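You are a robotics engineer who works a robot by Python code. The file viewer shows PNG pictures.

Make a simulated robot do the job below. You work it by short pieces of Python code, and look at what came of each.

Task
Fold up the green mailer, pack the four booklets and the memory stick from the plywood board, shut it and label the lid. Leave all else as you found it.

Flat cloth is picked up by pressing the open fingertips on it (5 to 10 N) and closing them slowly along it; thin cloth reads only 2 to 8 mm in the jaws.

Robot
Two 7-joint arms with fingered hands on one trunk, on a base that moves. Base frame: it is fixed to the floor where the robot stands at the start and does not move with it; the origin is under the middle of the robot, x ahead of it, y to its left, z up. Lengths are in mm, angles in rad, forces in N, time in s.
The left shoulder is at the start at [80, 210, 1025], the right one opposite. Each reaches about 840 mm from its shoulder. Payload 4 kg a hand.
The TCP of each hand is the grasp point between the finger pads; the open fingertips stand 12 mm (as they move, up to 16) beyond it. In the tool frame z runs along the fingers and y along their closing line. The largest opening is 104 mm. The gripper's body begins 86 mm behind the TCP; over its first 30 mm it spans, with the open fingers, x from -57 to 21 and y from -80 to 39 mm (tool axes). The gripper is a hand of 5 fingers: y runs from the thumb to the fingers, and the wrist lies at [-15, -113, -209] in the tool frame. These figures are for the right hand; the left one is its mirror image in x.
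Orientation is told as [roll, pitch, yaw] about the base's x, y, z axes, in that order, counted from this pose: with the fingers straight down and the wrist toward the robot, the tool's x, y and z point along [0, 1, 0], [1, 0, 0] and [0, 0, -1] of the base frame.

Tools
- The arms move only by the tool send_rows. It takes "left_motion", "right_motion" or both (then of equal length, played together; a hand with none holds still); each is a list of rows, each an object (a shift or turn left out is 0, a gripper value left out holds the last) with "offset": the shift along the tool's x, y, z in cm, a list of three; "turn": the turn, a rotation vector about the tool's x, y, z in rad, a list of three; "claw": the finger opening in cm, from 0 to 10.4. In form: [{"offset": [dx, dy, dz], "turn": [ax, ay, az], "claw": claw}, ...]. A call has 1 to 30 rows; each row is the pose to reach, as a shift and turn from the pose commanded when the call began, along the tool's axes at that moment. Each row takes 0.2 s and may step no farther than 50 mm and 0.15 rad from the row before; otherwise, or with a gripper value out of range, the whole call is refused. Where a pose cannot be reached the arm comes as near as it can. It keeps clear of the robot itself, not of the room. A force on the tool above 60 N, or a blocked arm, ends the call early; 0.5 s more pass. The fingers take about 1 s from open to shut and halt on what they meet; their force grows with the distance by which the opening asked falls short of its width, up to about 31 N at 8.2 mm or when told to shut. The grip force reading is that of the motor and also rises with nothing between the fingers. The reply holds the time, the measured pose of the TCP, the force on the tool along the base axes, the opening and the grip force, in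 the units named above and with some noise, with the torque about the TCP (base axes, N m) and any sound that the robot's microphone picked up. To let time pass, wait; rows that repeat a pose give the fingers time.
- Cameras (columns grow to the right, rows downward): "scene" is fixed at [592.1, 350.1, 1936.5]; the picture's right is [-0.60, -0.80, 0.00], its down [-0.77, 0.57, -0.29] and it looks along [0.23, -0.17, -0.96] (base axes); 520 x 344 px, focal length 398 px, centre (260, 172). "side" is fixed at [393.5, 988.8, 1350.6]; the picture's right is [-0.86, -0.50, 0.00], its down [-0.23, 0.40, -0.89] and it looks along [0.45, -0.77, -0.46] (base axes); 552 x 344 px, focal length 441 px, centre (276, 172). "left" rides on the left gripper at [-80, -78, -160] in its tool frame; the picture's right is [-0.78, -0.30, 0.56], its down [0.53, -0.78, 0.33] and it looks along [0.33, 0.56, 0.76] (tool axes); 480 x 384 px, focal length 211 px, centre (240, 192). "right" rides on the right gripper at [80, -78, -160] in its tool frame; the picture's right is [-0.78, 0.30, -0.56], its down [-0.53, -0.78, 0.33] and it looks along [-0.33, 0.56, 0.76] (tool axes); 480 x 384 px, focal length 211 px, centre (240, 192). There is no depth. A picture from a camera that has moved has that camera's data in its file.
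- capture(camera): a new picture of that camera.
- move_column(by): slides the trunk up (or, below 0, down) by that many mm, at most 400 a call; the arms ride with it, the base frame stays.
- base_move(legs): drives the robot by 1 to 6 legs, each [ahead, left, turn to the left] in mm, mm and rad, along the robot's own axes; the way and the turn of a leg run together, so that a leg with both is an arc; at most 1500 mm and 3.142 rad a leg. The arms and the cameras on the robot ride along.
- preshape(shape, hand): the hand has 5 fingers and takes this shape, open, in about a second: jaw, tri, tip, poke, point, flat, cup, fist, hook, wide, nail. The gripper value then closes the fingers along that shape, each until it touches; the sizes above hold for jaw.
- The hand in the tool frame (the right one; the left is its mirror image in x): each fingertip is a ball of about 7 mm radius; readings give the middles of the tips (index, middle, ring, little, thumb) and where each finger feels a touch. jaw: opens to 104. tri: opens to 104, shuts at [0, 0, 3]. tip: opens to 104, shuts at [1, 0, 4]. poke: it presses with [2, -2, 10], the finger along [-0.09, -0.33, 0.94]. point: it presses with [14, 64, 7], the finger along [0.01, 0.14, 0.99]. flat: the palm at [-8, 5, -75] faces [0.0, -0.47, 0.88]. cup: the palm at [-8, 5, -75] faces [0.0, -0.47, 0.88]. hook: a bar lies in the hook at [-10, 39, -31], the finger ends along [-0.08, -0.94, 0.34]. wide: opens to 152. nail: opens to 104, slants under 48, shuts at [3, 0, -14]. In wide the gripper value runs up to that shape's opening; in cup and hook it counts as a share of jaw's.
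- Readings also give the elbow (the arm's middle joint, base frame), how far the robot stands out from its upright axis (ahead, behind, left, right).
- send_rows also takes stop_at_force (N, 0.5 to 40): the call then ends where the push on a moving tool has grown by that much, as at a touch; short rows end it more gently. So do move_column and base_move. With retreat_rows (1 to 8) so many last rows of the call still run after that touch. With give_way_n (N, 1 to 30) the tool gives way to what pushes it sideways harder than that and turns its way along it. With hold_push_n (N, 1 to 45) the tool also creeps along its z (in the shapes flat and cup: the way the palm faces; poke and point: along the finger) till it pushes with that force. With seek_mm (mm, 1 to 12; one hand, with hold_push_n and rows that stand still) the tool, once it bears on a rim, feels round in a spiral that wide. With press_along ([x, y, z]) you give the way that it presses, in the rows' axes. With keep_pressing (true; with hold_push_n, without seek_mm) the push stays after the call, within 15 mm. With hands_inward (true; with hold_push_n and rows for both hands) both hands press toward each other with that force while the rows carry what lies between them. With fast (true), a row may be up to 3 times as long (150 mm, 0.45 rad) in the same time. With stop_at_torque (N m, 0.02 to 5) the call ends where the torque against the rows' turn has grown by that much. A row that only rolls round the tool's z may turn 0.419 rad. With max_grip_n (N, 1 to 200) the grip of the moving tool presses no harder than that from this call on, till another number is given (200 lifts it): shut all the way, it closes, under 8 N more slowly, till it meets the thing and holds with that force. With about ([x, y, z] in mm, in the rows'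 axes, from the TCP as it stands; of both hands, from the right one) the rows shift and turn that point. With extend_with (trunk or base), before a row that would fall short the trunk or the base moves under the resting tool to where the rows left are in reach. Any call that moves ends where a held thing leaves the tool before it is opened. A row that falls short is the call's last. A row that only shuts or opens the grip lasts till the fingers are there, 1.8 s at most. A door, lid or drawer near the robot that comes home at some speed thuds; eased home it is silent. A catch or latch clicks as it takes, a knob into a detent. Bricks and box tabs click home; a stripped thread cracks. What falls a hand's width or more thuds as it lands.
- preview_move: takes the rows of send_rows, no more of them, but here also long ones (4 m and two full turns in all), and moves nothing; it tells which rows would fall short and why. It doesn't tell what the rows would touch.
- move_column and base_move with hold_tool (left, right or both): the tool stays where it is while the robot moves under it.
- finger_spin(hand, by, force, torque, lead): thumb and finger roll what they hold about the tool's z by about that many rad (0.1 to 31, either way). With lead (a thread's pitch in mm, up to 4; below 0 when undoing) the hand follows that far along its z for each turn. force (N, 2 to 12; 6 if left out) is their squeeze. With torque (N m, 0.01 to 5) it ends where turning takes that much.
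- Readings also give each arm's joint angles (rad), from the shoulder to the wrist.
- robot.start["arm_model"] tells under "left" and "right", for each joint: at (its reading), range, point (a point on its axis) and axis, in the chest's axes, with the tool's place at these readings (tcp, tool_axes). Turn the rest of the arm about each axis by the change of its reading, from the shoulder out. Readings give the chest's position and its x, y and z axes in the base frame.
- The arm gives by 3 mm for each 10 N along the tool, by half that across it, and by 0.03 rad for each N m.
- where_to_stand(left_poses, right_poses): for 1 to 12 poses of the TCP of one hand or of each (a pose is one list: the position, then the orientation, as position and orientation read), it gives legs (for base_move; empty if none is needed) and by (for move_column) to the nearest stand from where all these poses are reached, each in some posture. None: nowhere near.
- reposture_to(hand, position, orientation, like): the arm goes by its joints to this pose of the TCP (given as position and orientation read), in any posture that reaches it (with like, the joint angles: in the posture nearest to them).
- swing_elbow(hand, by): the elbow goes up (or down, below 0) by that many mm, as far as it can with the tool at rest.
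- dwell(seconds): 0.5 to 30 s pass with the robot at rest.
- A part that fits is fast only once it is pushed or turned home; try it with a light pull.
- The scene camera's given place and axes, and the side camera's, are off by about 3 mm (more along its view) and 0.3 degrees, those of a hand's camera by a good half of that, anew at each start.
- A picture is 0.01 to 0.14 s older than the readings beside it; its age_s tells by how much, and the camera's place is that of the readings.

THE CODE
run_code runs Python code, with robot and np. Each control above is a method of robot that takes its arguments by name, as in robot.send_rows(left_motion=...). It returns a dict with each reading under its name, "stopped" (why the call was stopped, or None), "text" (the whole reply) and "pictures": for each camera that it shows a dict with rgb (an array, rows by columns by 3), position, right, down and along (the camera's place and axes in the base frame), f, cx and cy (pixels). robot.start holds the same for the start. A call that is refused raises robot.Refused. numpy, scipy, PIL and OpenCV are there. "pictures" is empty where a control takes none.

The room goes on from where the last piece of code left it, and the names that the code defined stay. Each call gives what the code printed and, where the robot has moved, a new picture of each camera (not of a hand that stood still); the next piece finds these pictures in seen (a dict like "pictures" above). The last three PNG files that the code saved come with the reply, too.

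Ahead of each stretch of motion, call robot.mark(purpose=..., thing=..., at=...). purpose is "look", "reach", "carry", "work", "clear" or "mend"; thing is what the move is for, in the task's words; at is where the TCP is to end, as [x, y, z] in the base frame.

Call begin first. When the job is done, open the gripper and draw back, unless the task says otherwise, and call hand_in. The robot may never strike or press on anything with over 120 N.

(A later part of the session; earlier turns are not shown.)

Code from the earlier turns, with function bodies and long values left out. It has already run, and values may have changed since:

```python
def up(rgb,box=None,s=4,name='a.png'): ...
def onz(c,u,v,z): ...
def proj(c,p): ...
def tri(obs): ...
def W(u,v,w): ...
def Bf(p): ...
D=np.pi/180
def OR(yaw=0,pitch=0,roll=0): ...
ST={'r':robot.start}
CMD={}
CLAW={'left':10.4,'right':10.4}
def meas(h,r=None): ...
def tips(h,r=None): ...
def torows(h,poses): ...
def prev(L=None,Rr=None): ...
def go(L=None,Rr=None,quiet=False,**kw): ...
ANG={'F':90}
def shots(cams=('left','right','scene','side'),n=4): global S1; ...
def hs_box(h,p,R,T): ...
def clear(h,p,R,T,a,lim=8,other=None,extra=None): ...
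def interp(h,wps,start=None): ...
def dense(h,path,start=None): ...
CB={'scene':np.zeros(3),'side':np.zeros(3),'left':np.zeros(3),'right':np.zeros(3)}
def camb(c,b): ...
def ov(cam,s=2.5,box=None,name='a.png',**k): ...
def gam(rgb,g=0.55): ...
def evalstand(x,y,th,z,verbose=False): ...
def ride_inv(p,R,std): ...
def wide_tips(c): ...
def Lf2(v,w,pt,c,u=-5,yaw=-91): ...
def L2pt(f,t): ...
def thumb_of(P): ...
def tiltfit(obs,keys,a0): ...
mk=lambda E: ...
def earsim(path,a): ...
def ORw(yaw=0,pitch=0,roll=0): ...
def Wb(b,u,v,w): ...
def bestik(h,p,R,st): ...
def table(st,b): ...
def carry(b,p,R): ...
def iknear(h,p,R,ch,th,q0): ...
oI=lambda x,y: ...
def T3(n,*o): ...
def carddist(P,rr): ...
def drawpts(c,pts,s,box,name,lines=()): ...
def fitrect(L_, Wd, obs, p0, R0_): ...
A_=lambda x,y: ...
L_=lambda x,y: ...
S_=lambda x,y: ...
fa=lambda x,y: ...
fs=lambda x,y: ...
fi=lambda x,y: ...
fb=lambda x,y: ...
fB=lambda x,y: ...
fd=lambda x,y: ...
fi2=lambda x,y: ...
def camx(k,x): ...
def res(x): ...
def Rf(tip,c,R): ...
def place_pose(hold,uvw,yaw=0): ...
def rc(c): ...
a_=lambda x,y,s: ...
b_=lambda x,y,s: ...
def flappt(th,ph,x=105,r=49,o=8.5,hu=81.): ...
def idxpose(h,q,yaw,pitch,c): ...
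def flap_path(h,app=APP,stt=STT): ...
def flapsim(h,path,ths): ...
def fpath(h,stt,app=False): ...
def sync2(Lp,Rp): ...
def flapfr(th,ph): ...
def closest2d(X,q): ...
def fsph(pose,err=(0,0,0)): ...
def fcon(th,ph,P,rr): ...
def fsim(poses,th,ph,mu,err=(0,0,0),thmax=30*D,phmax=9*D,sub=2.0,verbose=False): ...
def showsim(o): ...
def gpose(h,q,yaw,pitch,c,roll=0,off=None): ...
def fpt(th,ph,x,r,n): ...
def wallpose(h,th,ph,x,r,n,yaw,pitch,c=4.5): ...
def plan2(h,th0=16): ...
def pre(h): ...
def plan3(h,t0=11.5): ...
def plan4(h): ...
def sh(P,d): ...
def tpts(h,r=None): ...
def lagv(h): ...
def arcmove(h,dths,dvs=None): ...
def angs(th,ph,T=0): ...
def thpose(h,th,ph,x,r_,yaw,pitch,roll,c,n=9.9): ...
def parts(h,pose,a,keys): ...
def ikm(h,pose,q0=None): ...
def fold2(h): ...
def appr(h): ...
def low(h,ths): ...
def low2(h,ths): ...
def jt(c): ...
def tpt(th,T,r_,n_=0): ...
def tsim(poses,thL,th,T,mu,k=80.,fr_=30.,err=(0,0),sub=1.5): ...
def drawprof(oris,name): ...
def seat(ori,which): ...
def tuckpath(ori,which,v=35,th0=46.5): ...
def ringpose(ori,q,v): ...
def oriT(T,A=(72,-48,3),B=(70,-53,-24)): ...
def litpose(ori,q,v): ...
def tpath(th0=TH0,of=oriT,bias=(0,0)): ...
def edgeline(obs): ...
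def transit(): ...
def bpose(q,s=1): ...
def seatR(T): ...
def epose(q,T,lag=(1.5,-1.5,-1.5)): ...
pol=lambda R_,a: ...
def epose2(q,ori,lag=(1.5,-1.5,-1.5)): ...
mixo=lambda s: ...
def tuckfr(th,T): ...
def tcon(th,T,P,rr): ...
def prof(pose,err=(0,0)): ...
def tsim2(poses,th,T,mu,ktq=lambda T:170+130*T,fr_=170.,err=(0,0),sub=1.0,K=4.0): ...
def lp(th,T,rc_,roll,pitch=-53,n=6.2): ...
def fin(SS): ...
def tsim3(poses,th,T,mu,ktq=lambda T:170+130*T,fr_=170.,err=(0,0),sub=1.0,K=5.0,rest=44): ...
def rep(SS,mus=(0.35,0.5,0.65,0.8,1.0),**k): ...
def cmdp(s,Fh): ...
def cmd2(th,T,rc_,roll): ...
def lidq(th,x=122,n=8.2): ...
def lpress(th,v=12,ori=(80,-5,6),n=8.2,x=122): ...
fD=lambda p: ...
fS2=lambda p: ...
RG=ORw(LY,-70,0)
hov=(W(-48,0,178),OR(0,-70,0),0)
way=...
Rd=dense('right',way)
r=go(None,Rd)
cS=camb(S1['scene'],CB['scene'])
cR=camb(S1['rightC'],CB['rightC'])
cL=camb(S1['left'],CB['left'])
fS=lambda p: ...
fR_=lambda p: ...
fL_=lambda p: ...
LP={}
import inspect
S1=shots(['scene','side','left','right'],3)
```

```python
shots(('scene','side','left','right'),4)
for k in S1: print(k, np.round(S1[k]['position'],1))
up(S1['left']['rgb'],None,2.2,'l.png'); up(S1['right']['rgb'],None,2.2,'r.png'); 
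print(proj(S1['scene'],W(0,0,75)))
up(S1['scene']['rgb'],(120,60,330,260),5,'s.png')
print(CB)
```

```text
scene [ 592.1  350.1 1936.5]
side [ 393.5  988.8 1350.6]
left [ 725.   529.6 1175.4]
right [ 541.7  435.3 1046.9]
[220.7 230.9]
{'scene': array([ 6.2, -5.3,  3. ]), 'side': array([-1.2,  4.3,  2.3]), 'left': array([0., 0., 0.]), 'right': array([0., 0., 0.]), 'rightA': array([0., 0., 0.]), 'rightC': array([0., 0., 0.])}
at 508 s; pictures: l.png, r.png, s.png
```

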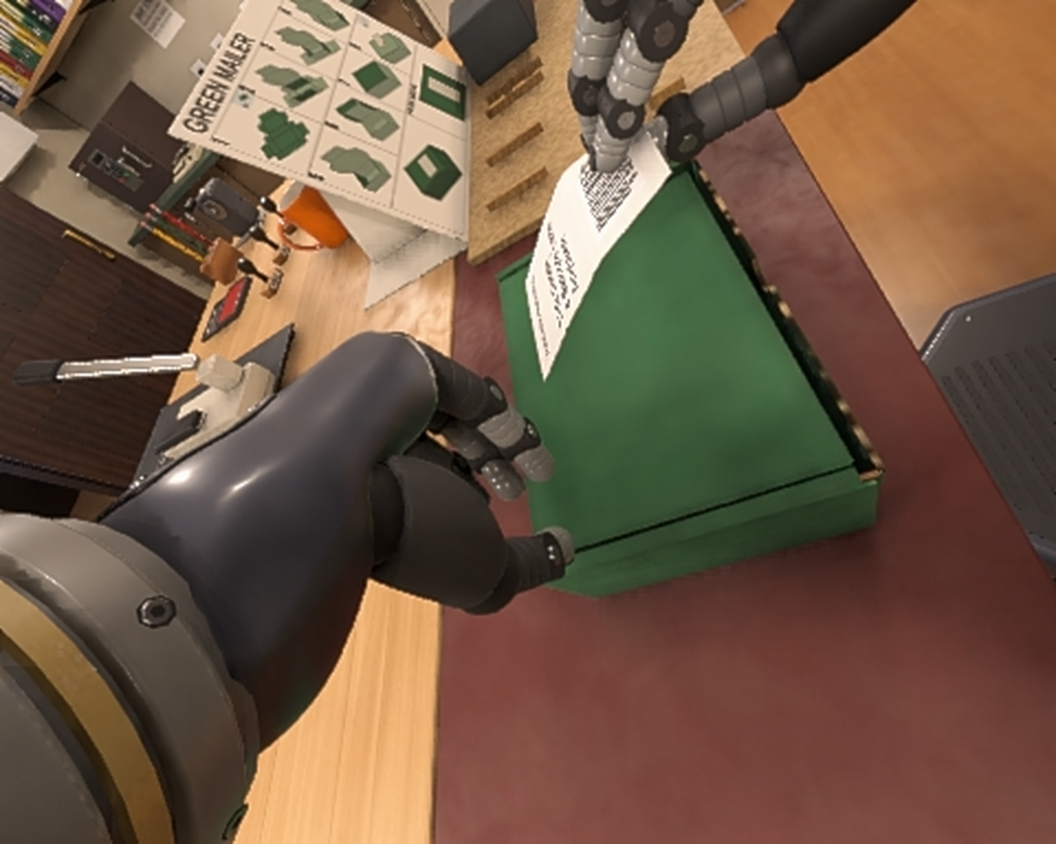

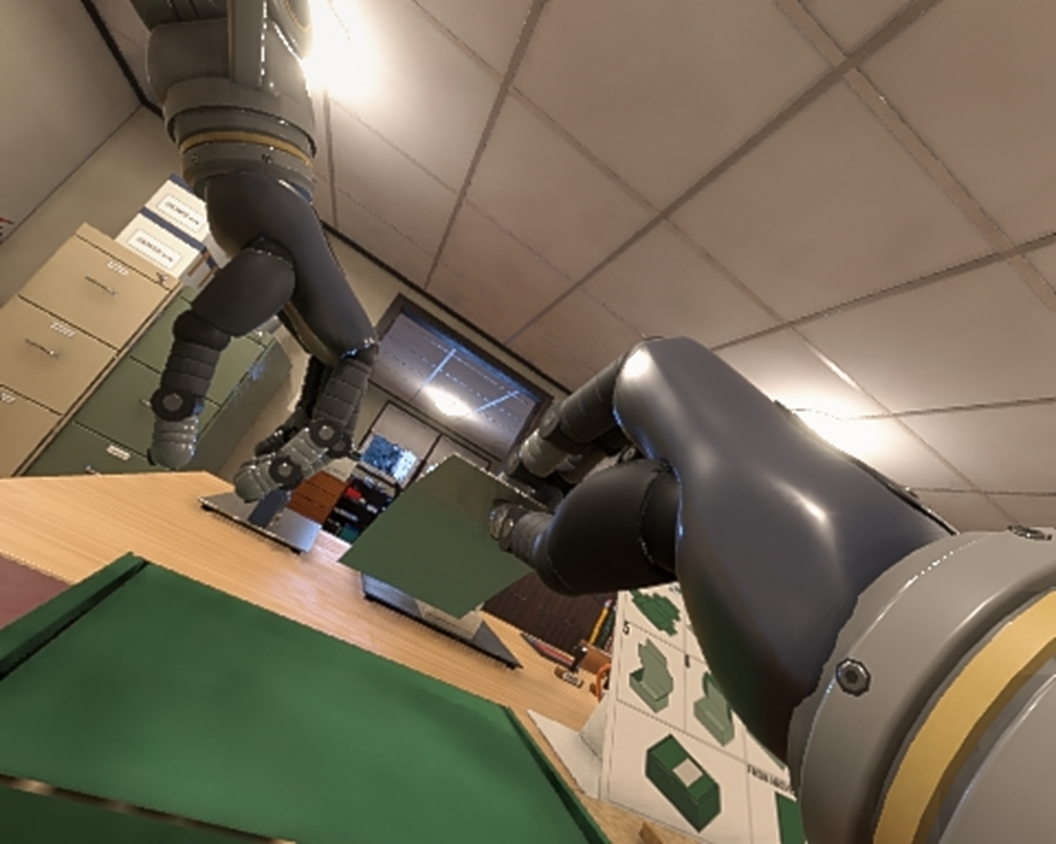

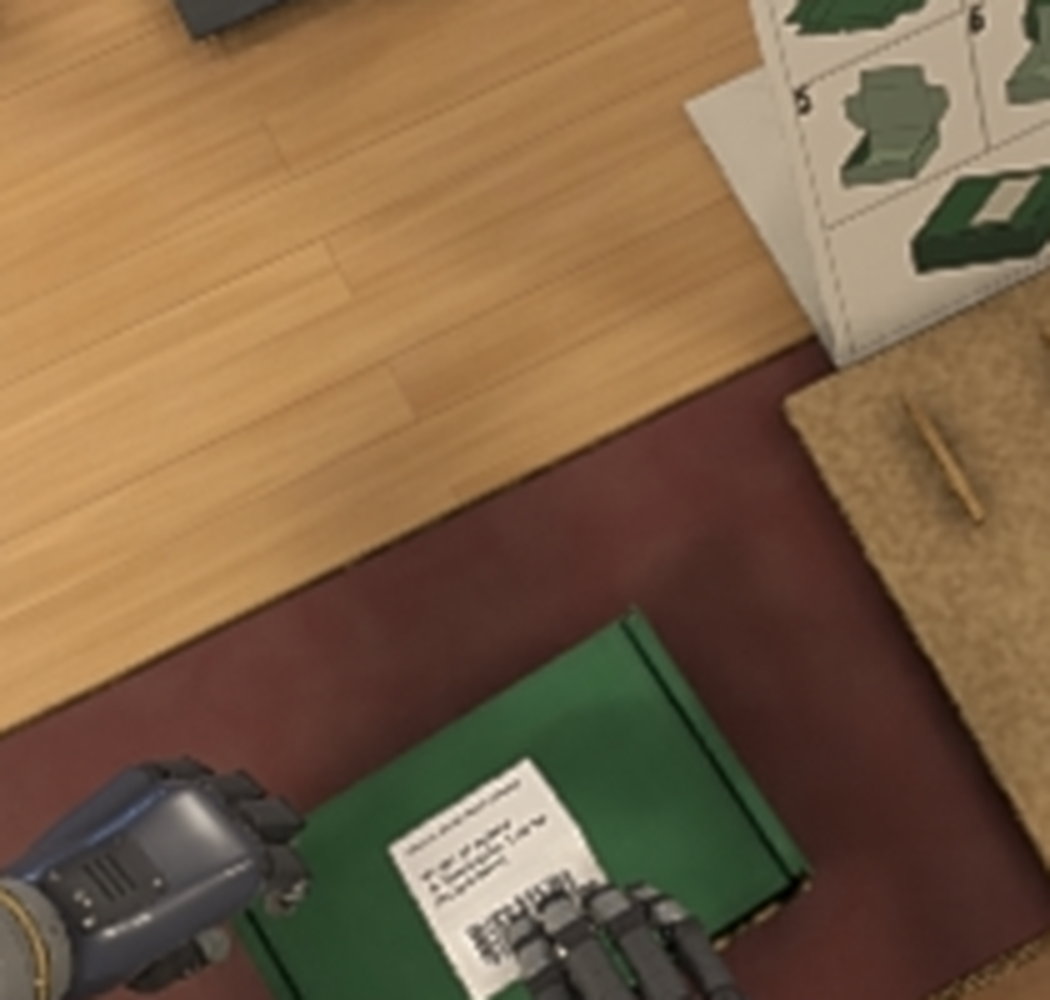

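```python
lag=np.array([3.9,-0.2,-2.6])
F=np.array([56.5,-2.3,75.6])
def labpose(slope,pitch,c=0.0,lag=lag):
    B=F+76.2*np.array([-np.cos(slope*D),0,np.sin(slope*D)])
    ts=(89.4+pitch)*D
    T=B+28.9*np.array([-np.cos(ts),0,np.sin(ts)])+[0,0.5,0]
    return W(*(T+lag)),OR(-0.3,pitch,0),c
arc=[(42.5,-70),(34,-68),(25,-64),(17,-59),(10,-54),(5,-50),(1.5,-47)]
for s_,p_ in arc: print(s_,p_,np.round(Bf(labpose(s_,p_)[0])-lag,1))
p0=labpose(42.5,-70); p0=(p0[0]+[0,0,4],p0[1],0.0)
P=dense('right',[p0]+[labpose(*a) for a in arc[1:]])
print(prev(None,P))
print(jt(0))
```

```text
42.5 -70 [-26.9  -1.8 136.7]
34 -68 [-33.6  -1.8 128.8]
25 -64 [-38.7  -1.8 120.2]
17 -59 [-41.3  -1.8 112.5]
10 -54 [-42.1  -1.8 105.6]
5 -50 [-41.7  -1.8 100.6]
1.5 -47 [-41.   -1.8  97.1]
every row is in reach
right fingertips at the last pose, as now bent (base frame): [[734.0, 346.0, 978.0], [733.0, 330.0, 979.0], [727.0, 315.0, 979.0], [717.0, 300.0, 988.0], [724.0, 342.0, 972.0]]
{'stopped': None, 'text': 'every row is in reach\nright fingertips at the last pose, as now bent (base frame): [[734.0, 346.0, 978.0], [733.0, 330.0, 979.0], [727.0, 315.0, 979.0], [717.0, 300.0, 988.0], [724.0, 342.0, 972.0]]', 'every row is in reach': '', 'right fingertips at the last pose, as now bent (base frame)': [[734.0, 346.0, 978.0], [733.0, 330.0, 979.0], [727.0, 315.0, 979.0], [717.0, 300.0, 988.0], [724.0, 342.0, 972.0]], 'pictures': {}}
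[[  6.   7.   4.]
 [-11.   7.   4.]
 [-27.   8.   0.]
 [-42.  10. -12.]
 [  0.  -8.   3.]]
at 508 s; pictures: scene, side
```

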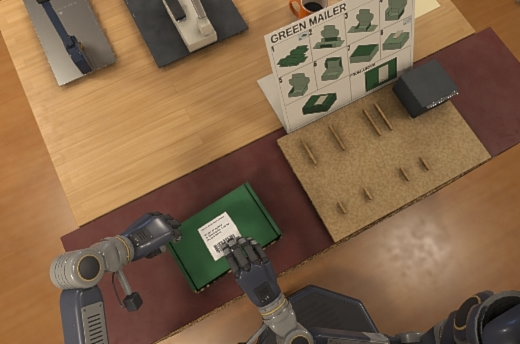

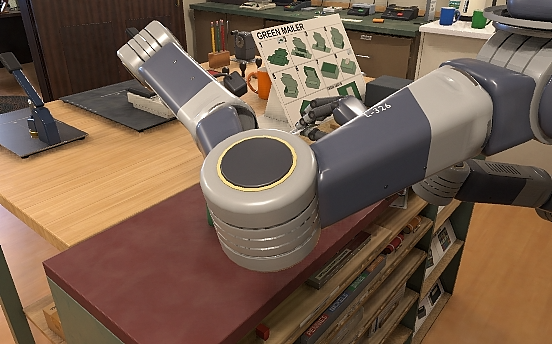

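```python
print(ANG)
for a in arc:
    p,R,c=labpose(*a,lag=np.zeros(3))
    names,Pb,rr=hs_box('right',p,R,jt(0))
    low={}
    for n in set(names):
        m=(names==n)&(Pb[:,0]>-95)
        if m.any():
            i=np.argmin((Pb[:,2]-rr)[m]); low[n]=(round(float((Pb[:,2]-rr)[m][i]),1),np.round(Pb[m][i][:2]).tolist())
    print(a,sorted(low.items(),key=lambda x:x[1][0])[:3])
p,R,c=labpose(*arc[-1],lag=np.zeros(3))
for q in [(15,0,81),(20,0,81)]:
    pl,Rl,cl=gpose('left',q,80,-3,2.0,2)
    print(np.round(Bf(pl)), np.round([Bf(pl+Rl@(t*[-1,1,1])) for t in jt(2.0)],1))
    print(clear('left',pl,Rl,jt(2.0),ANG,lim=8,other=('right',p,R,jt(0))))
print(ST['r']['left_fingertips'], jt(2.0))
```

```text
{'F': 84.5, 'B': 90, 'fR': 88, 'lid': 92, 'fL': 88, 'T': 86, 'eFL': 90, 'eFR': 90, 'eBL': 90, 'eBR': 90, 'IR': 180, 'SR': 90, 'SL': 90, 'IL': 180}
(42.5, -70) [(np.str_('th1'), (109.3, [-79.0, 3.0])), (np.str_('th2'), (111.8, [-49.0, 1.0])), (np.str_('th3'), (112.6, [-49.0, 1.0]))]
(34, -68) [(np.str_('th1'), (103.2, [-86.0, 3.0])), (np.str_('th2'), (104.7, [-56.0, 1.0])), (np.str_('th3'), (105.5, [-56.0, 1.0]))]
(25, -64) [(np.str_('th2'), (97.7, [-62.0, 1.0])), (np.str_('th1'), (98.3, [-92.0, 3.0])), (np.str_('th3'), (98.5, [-62.0, 1.0]))]
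(17, -59) [(np.str_('th2'), (92.2, [-66.0, 1.0])), (np.str_('th3'), (93.0, [-66.0, 1.0])), (np.str_('mid3'), (109.4, [-34.0, -13.0]))]
(10, -54) [(np.str_('th2'), (87.4, [-68.0, 1.0])), (np.str_('th3'), (88.2, [-68.0, 1.0])), (np.str_('mid3'), (101.9, [-35.0, -13.0]))]
(5, -50) [(np.str_('th2'), (84.2, [-68.0, 1.0])), (np.str_('th3'), (84.3, [-45.0, -2.0])), (np.str_('mid3'), (96.4, [-34.0, -13.0]))]
(1.5, -47) [(np.str_('th3'), (81.0, [-44.0, -2.0])), (np.str_('th2'), (82.1, [-67.0, 1.0])), (np.str_('th1'), (91.2, [-95.0, 3.0]))]
[18. 18. 84.] [[15.   0.  81. ]
 [31.7  2.8 80.2]
 [47.9  4.9 83.7]
 [63.3  6.5 94.9]
 [14.9 35.2 80. ]]
{'th3/lid': -3, 'mid3/lid': -2, 'idx3/lid': -1, 'ring3/lid': 1}
[23. 18. 84.] [[20.   0.  81. ]
 [36.7  2.8 80.2]
 [52.9  4.9 83.7]
 [68.3  6.5 94.9]
 [19.9 35.2 80. ]]
{'th3/lid': -3, 'mid3/lid': -2, 'idx3/lid': -1, 'ring3/lid': 1}
[[-5.6, 17.2, 4.1], [10.8, 17.4, 3.1], [28.0, 19.1, -0.5], [43.3, 19.9, -12.5], [-0.3, -18.4, 3.3]] [[  6.   16.9   3.8]
 [-11.   17.    4. ]
 [-27.1  17.9   0. ]
 [-42.2  19.6 -11.7]
 [  0.  -17.8   2.8]]
at 508 s; pictures: none, as the robot has not moved
```

```python
robot.mark(purpose='carry',thing='label',at=[round(float(x)) for x in labpose(*arc[-1])[0]])
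r=go(None,interp('right',[(p0[0],p0[1],0.0,3)]),max_grip_n=8)
print('meas',np.round(Bf(meas('right')[0]),1),'cmd',np.round(Bf(CMD['right'][0]),1))
shots(('scene','left','right'),4); S1['rightC']=rc(S1['right'])
tgt=[(56.5,36.2,75.6),(56.5,-40.8,75.6),(-60.5,-40.8,71.5),(-60.5,36.2,71.5)]
def drawlab(k,box,s,name,extra=[]):
    c=camb(S1[k],CB[k]); im=up(S1[k]['rgb'],box,s,name)
    from PIL import ImageDraw
    d=ImageDraw.Draw(im); o=np.array(box[:2]) if box else np.zeros(2)
    q=[tuple((proj(c,W(*t))+0.5-o)*s) for t in tgt]
    d.line(q+[q[0]],fill=(255,0,0),width=1)
    for t in extra:
        x,y=(proj(c,W(*t))+0.5-o)*s; d.ellipse([x-3,y-3,x+3,y+3],outline=(0,255,255))
    im.save(name)
lidc=[(-80,112,70.5),(-80,-116,70.5),(76,112,76.5),(76,-116,76.5)]
drawlab('scene',(150,160,310,310),6,'s.png',lidc); drawlab('left',(190,30,420,290),4,'l.png',lidc); drawlab('rightC',(0,150,320,384),3.3,'r.png',lidc)
```

```text
t 508.6 stopped: None
  right box [-25.1  -2.6 140.3] ypr [ -0.4 -69.7   0.2] F [-0.2 -0.3  0.1] w 0.0 g 8.0 lag [ 2.   0.6 -2.2]
  > right_touch: [[5.1, -0.4, 4.0], [-10.9, 0.1, 3.2], -, -, [0.2, -0.3, 3.0]]
  > right joints allow a turn about the tool's z of: [4.189, -0.524]
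meas [-25.1  -2.6 140.3] cmd [-23.   -2.  138.1]
at 509 s; pictures: scene, right, side, s.png, l.png, r.png
```

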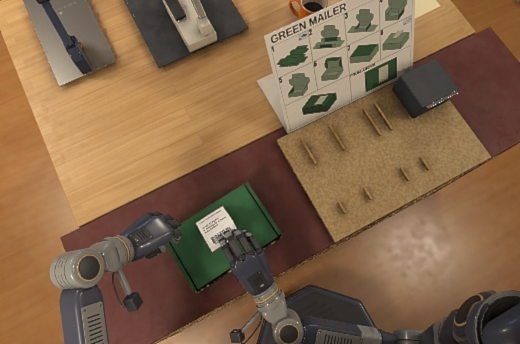

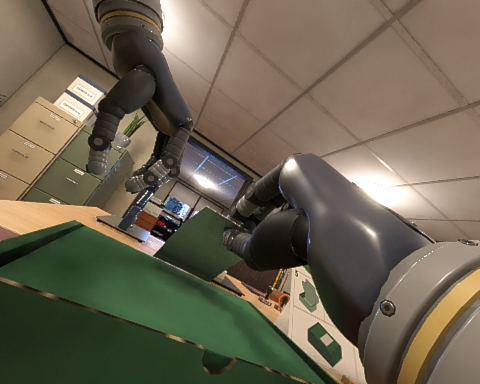

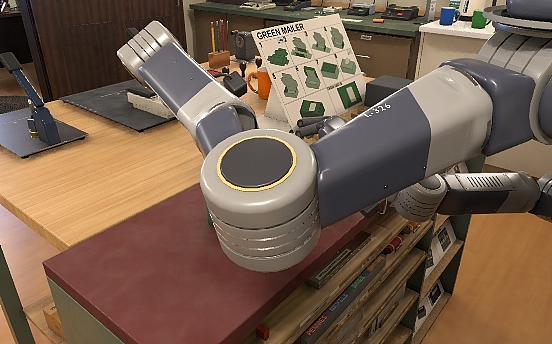

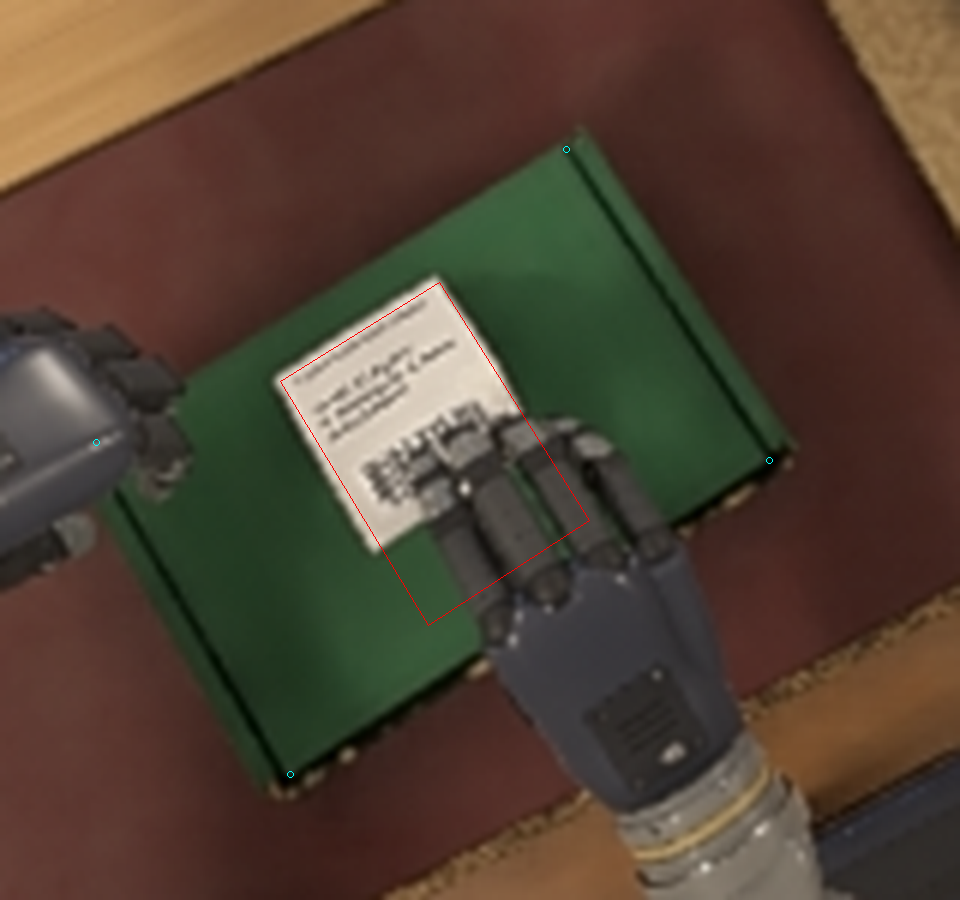

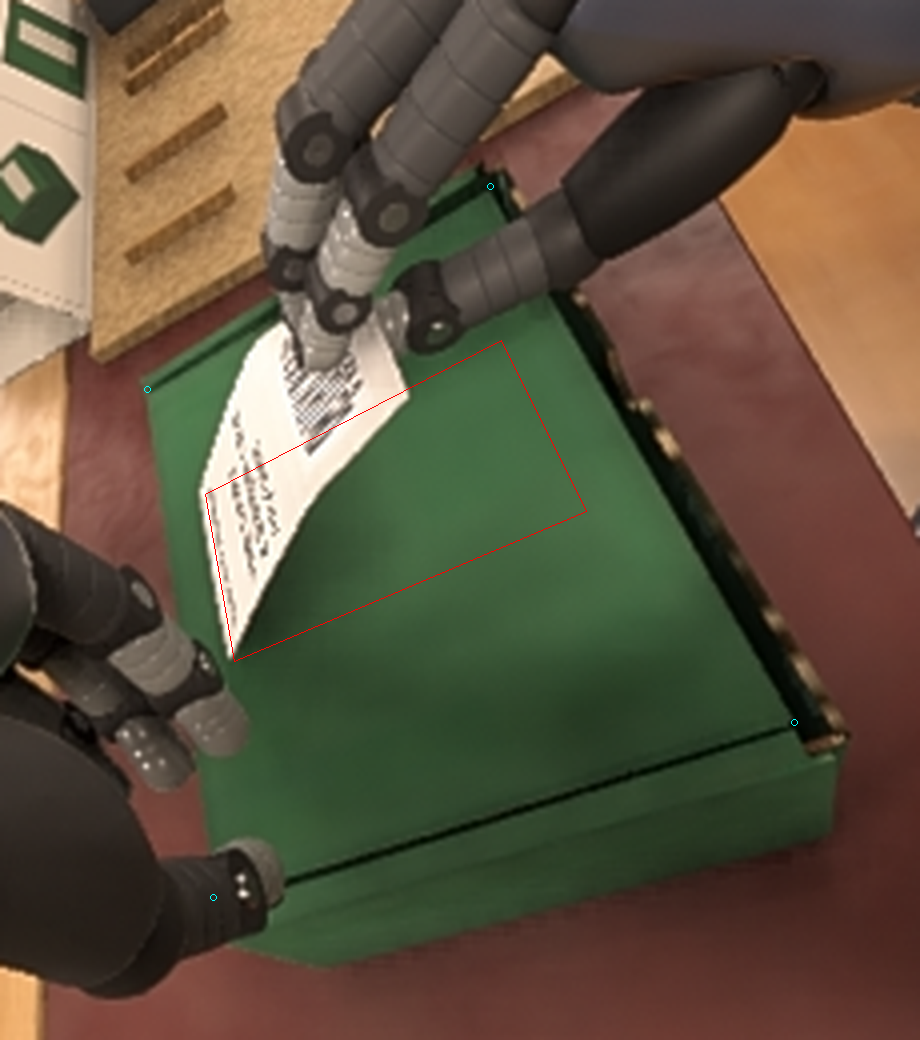

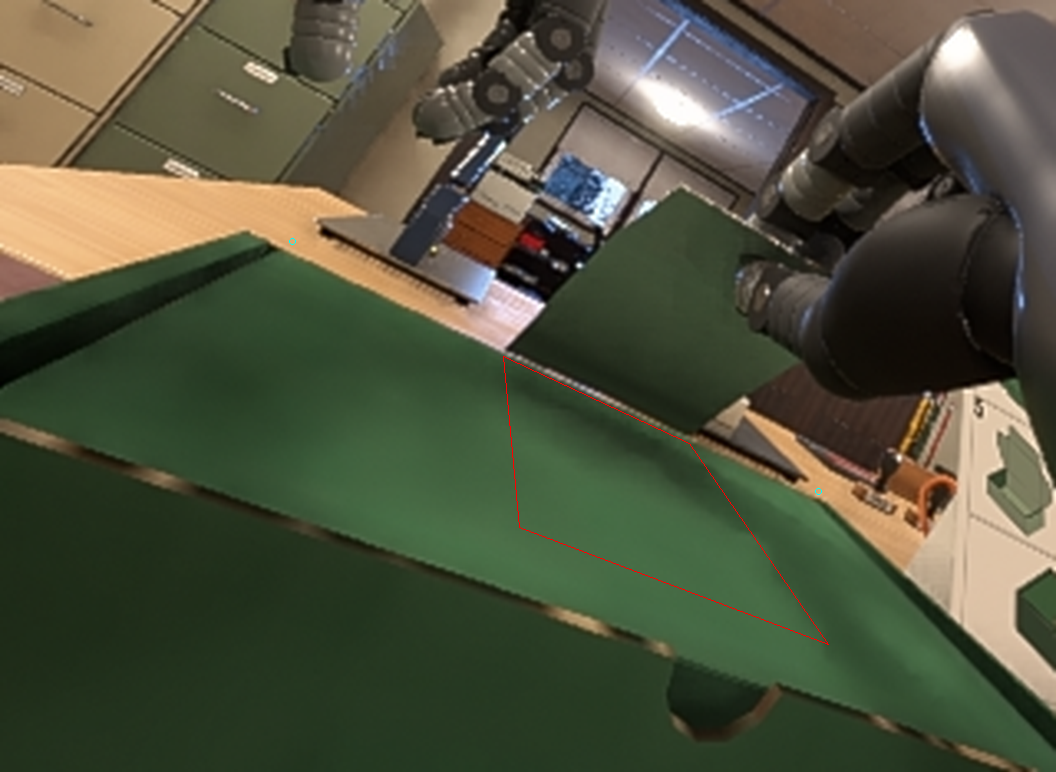

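```python
F=np.array([57.0,-2.3,75.6]); lag2=np.array([2.2,0.3,-2.2])
Rp=[labpose(*a,lag=lag2) for a in arc]
Lq=[(30,88,138),(29,76,136),(27,56,131),(25,30,123),(22,2,112),(20,-18,101),(19,-24,93)]
Lc=np.linspace(2.0,3.0,7)
Lp=[gpose('left',q,80,-3,c,2) for q,c in zip(Lq,Lc)]
for a,b in zip(Lp,Rp): print(clear('left',a[0],a[1],jt(a[2]),ANG,lim=8,other=('right',b[0],b[1],jt(0))))
L,Rr=sync2(Lp,Rp); print(len(L))
rr=prev(L,Rr)
```

```text
{}
{}
{}
{}
{}
{}
{}
7
every row is in reach
left fingertips at the last pose, as now bent (base frame): [[783.0, 321.0, 972.0], [800.0, 323.0, 972.0], [817.0, 324.0, 974.0], [833.0, 324.0, 986.0], [785.0, 356.0, 969.0]]
right fingertips at the last pose, as now bent (base frame): [[733.0, 347.0, 979.0], [732.0, 331.0, 980.0], [725.0, 315.0, 979.0], [716.0, 301.0, 988.0], [723.0, 342.0, 972.0]]
at 509 s; pictures: scene, side
```

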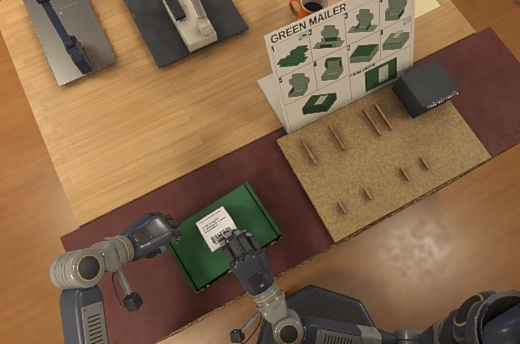

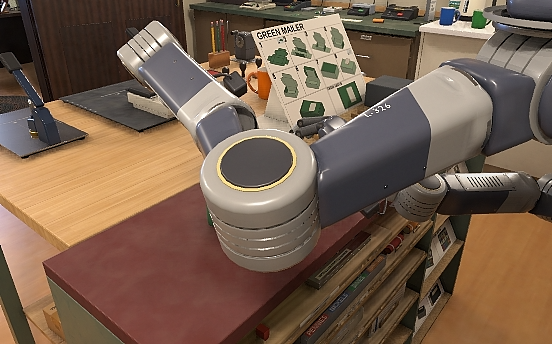

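```python
Lp=[gpose('left',q,80,pt,c,2) for q,c,pt in zip(Lq,Lc,np.linspace(-3,-0.5,7))]
L,Rr=sync2(Lp,Rp)
rr=robot.preview_move(left_motion=torows('left',L+[gpose('left',(19,-24,78),80,-0.5,3.0,2),gpose('left',(-50,-24,76),80,-0.5,3.0,2)])); print(rr['text'])
if 'every row is in reach' in rr['text']:
    robot.mark(purpose='carry',thing='label',at=[round(float(x)) for x in Rp[-1][0]])
    r=go(L,Rr,stop_at_force=6)
    print('R meas',np.round(Bf(meas('right')[0]),1)); print(np.round([Bf(t) for t in tips('left')],1))
    shots(('scene','left','right'),4); S1['rightC']=rc(S1['right'])
    drawlab('scene',(150,160,310,310),6,'s.png',lidc); drawlab('left',(130,30,420,320),3.5,'l.png',lidc); drawlab('rightC',(0,130,320,384),3.3,'r.png',lidc)
```

```text
every row is in reach
left fingertips at the last pose, as now bent (base frame): [[715.0, 325.0, 955.0], [731.0, 327.0, 955.0], [749.0, 328.0, 958.0], [764.0, 328.0, 969.0], [717.0, 361.0, 954.0]]
t 514.5 stopped: None
  left box [20.6 -1.3 94.6] ypr [-80.1  -0.9  -2. ] F [-0.6 -0.  -0.4] w 26.4 g 0.0 lag [ 0.7 -0.1  1.7]
  right box [-40.4  -2.   96.6] ypr [ -0.2 -46.8  -0.1] F [0.3 0.4 2.1] w 0.0 g 8.5 lag [ 2.1  0.5 -1.7]
  > right_touch: [[4.9, -0.1, 2.9], [-11.0, 1.5, 3.1], [-24.9, -2.9, -1.1], -, [-0.9, -0.4, 2.9]]
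  > left joints allow a turn about the tool's z of: [2.269, -3.491]
  > right joints allow a turn about the tool's z of: [4.538, -0.524]
R meas [-40.4  -2.   96.6]
[[ 18.1 -24.2  91.4]
 [ 34.7 -21.6  91.1]
 [ 51.8 -17.1  94.7]
 [ 67.3 -17.  105.7]
 [ 17.4  19.9  91.1]]
at 515 s; pictures: scene, right, left, side, s.png, l.png, r.png
```

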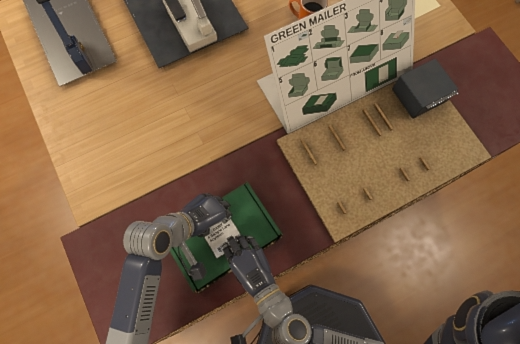

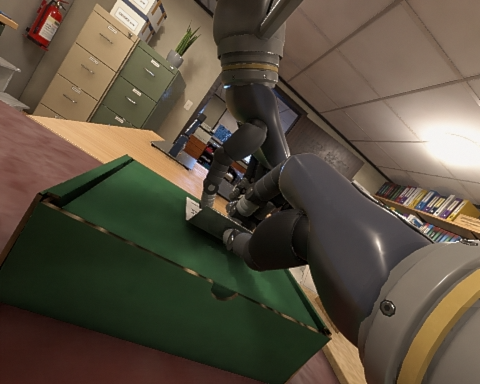

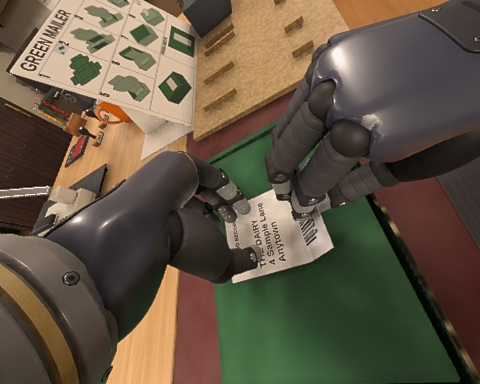

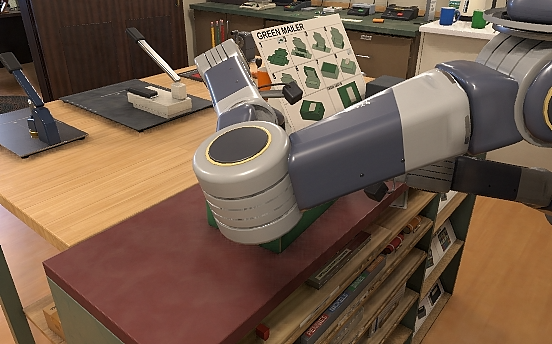

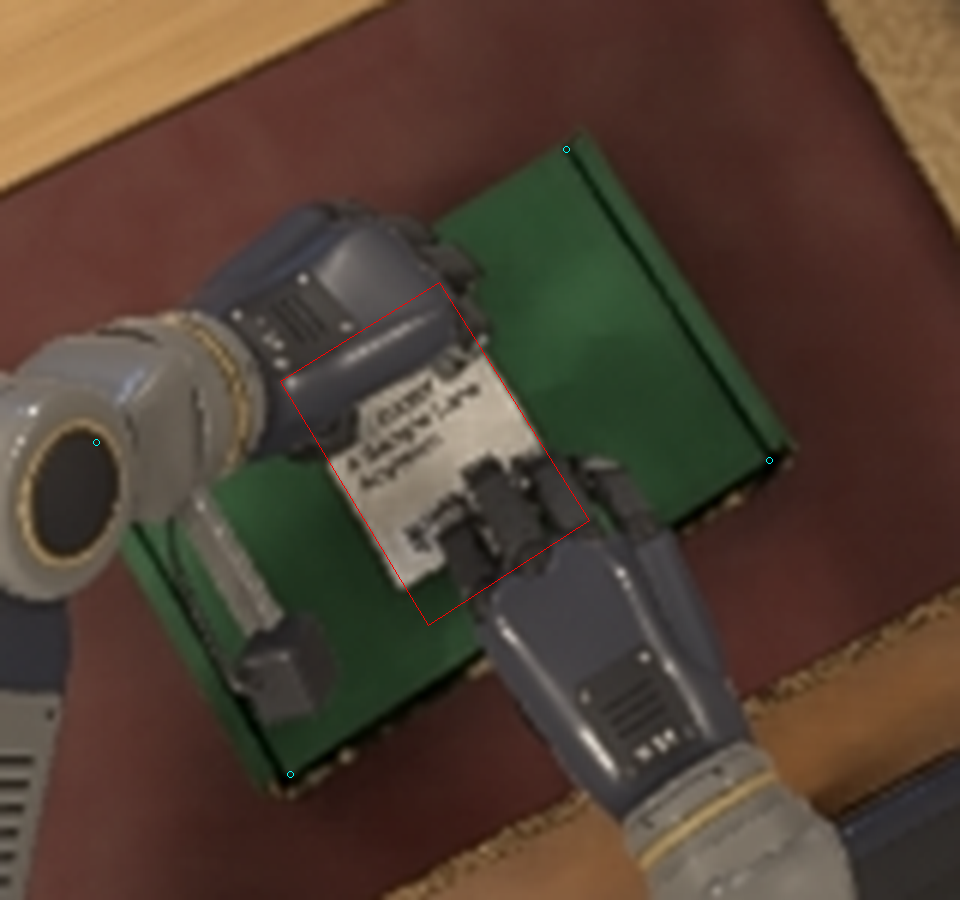

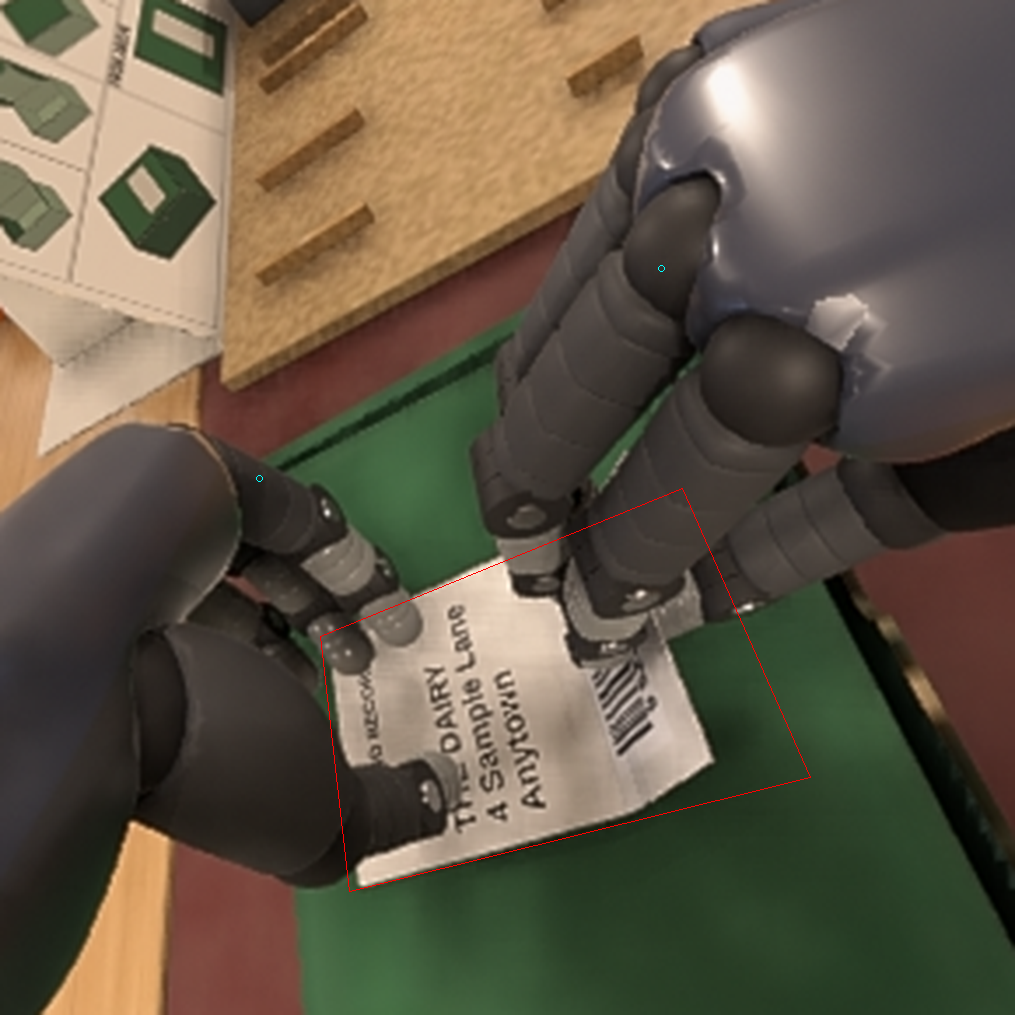

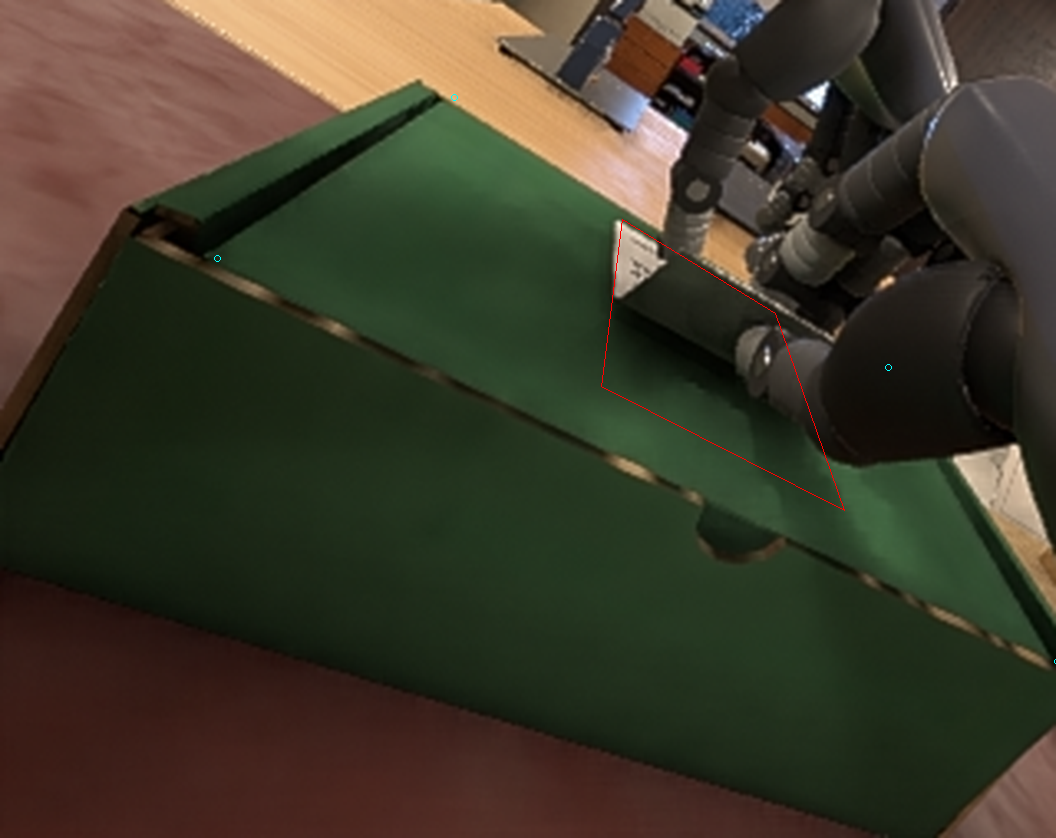

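```python
pl,Rl=CMD['left']
robot.mark(purpose='work',thing='label',at=[round(float(x)) for x in pl+[0,0,-11]])
r=go([(pl+[0,0,-3],Rl,3.0),(pl+[0,0,-6],Rl,3.0)]+[(pl+[0,0,-6],Rl,3.0)]*5,None,hold_push_n=7,keep_pressing=True)
print(np.round([Bf(t) for t in tips('left')],1)); print(tpts('left')); print(r['right_wrist_force'], r['text'][-600:])
shots(('left','right'),4); S1['rightC']=rc(S1['right'])
drawlab('left',(130,30,420,320),3.5,'l.png',lidc); drawlab('rightC',(0,130,320,384),3.3,'r.png',lidc)
```

```text
t 516.4 stopped: None
  left box [20.5 -2.7 86.3] ypr [-80.1  -1.   -1.9] F [ 1.2 -0.4  4.8] w 29.5 g 0.0 lag [ 0.5  1.2 -1.5]
  > left_mean force: [0.18, -0.04, 6.73]
  > left_still pressing with: 7
  > left_touch: [-, [15.1, 20.6, 11.7], -, -, [-2.8, -25.5, 12.4]]
  > right_mean force: [-0.13, 0.46, 1.41]
  > right_touch: [[6.1, 0.7, 3.1], [-11.1, 1.6, 4.0], [-25.8, -2.7, -0.9], -, [0.2, 0.0, 2.2]]
  > left joints allow a turn about the tool's z of: [2.269, -3.491]
[[ 18.1 -25.6  83.1]
 [ 34.7 -23.   82.8]
 [ 51.8 -18.5  86.4]
 [ 67.2 -18.4  97.5]
 [ 16.3  20.3  82.9]]
[None, array([ 38.6, -20.7,  74.5]), None, None, array([13. , 21.6, 73.6])]
[-0.7, -0.3, 1.9]  [-11.1, 5.9, 4.5], [-27.2, 1.8, 0.7], [-42.1, 3.2, -12.4], [-0.1, -5.3, 2.9]]
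right_touch: [[6.1, 0.7, 3.1], [-11.1, 1.6, 4.0], [-25.8, -2.7, -0.9], -, [0.2, 0.0, 2.2]]
right_joint angles: [1.073, -0.41, -1.958, 1.672, 1.585, 0.805, -2.03]
right_elbow: [262.6, 171.4, 946.5]
left joints allow a turn about the tool's z of: [2.269, -3.491]
trunk travel left (down, up): [-603.0, 237.0]
robot x, y, heading: [269.0, 290.4, -0.159]
stands out: [572.0, 270.0, 509.0, 296.0]
chest position: [271.8, 294.3, 1226.4]
chest axes: [[0.9875, -0.1574, -0.0012], [0.1574, 0.9875, -0.0011], [0.0014, 0.0009, 1.0]]
at 516 s; pictures: scene, left, side, l.png, r.png
```

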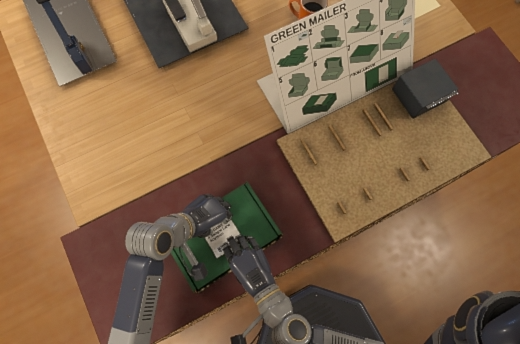

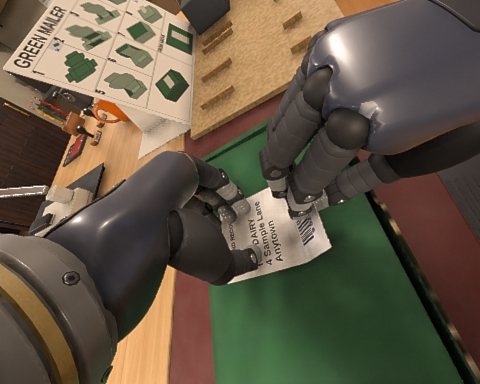

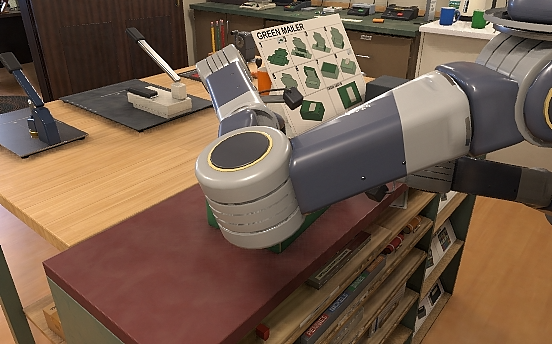

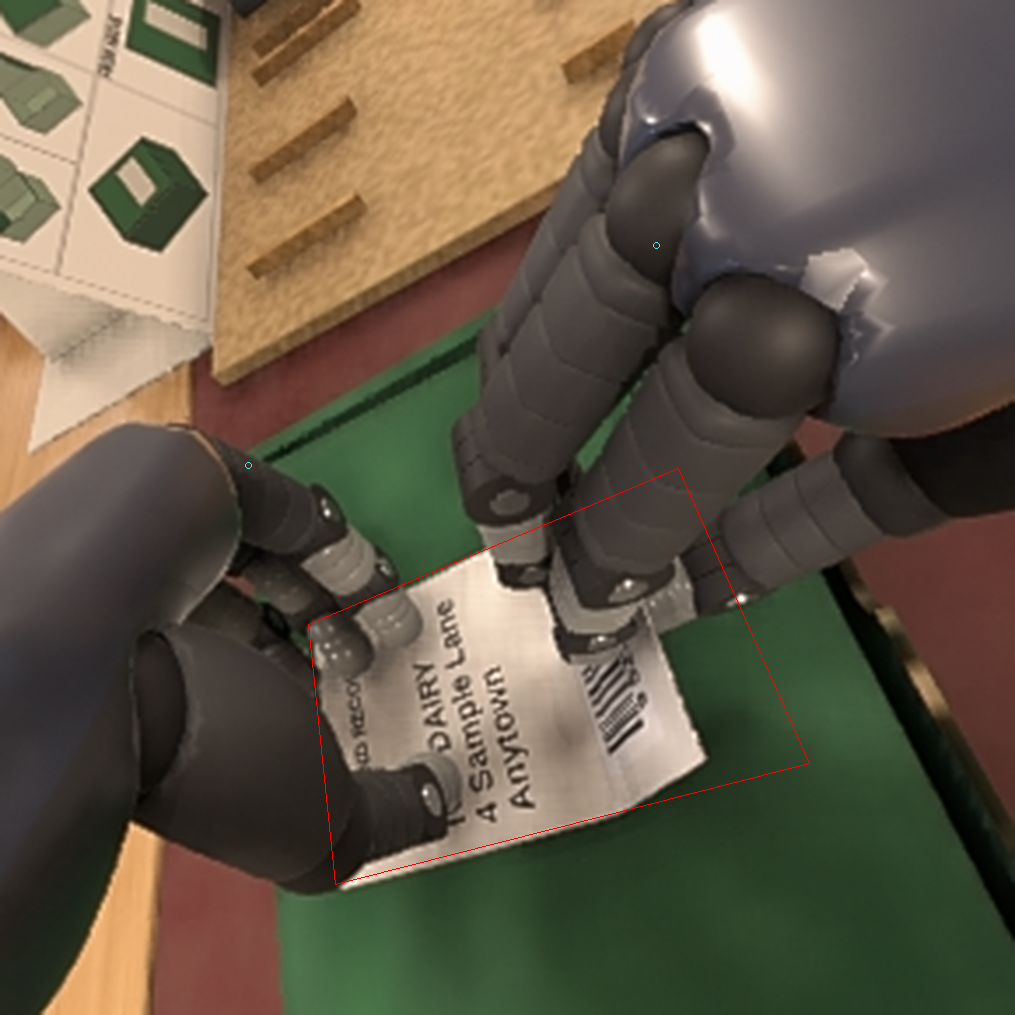

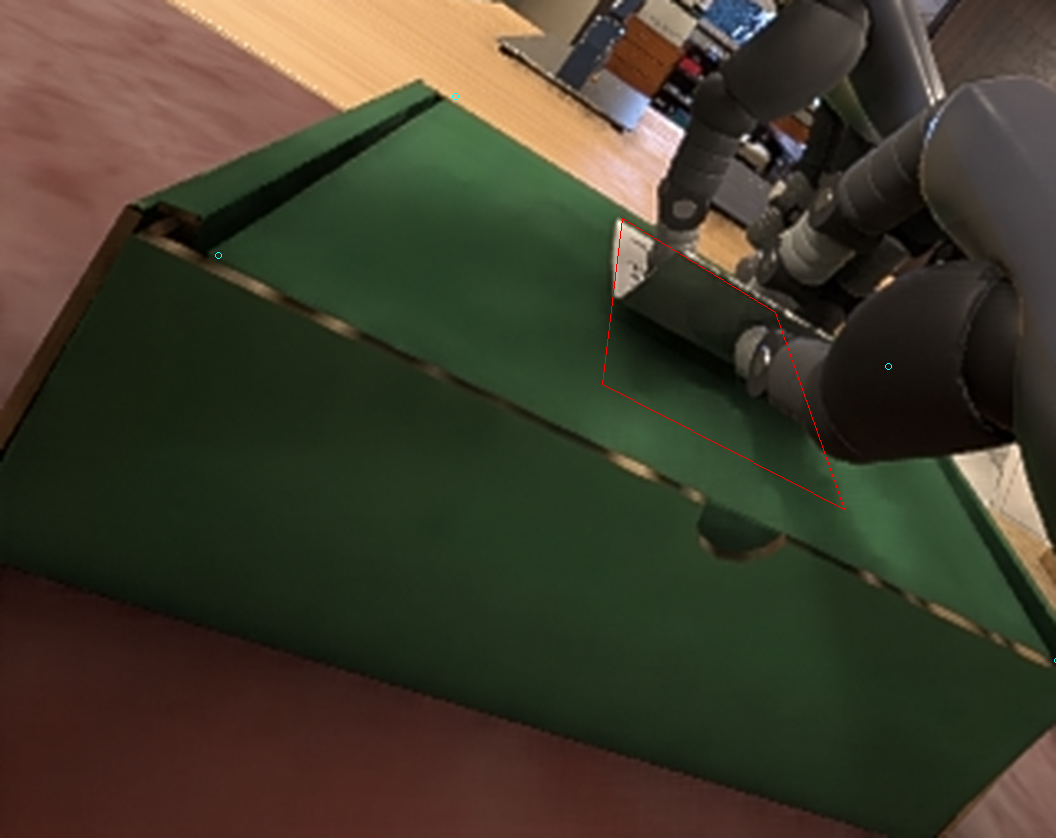

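```python
pr,Rr_=CMD['right']; z=Rr_[:,2]
pend=W(-110,-175,200); Rend=OR(15,-40,0)
P=[(pr-z*1,Rr_,0.7),(pr-z*3,Rr_,1.0),(pr-z*10,Rr_,1.2),(pr-z*20,Rr_,1.5),(pr-z*34,Rr_,2.0)]
P2=dense('right',[(W(-85,-50,150),OR(4,-45,0),3.5),(pend,Rend,7.0)],start=(P[-1][0],P[-1][1]))
print(robot.preview_move(right_motion=torows('right',P+P2))['text'])
robot.mark(purpose='clear',thing='label',at=[round(float(x)) for x in pend])
r=go(None,P)
print(r['left_wrist_force'], r.get('left_still pressing with'))
shots(('left','right'),4); S1['rightC']=rc(S1['right'])
drawlab('left',(130,30,420,320),3.5,'l.png',lidc); drawlab('rightC',(0,130,320,384),3.3,'r.png',lidc)
```

```text
right hand would fall short: row 10 (row 10: the arm would meet the robot's body; short by 21.0 mm and 0.035 rad; the last pose is in reach with the trunk moved by 50.0 mm; with extend_with the robot looks for a place from which the rows are in reach)
right fingertips at the last pose, as now bent (base frame): [[648.0, 181.0, 1083.0], [653.0, 164.0, 1084.0], [650.0, 147.0, 1085.0], [646.0, 131.0, 1094.0], [641.0, 173.0, 1078.0]]
t 517.9 stopped: None
  right box [-65.9  -2.7 119.5] ypr [ -0.2 -46.9  -0.1] F [ 2.4  0.8 -1. ] w 25.9 g 0.0 lag [ 2.8  1.3 -1.4]
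  > left_still pressing with: 7
  > left_touch: [-, [15.2, 21.8, 11.2], -, -, [-1.5, -26.7, 11.8]]
  > right_touch: [-, -, -, -, [1.0, -15.7, 0.1]]
  > right joints allow a turn about the tool's z of: [0.175, -0.524]
[-1.8, 0.8, 9.6] 7
at 518 s; pictures: scene, right, side, l.png, r.png
```

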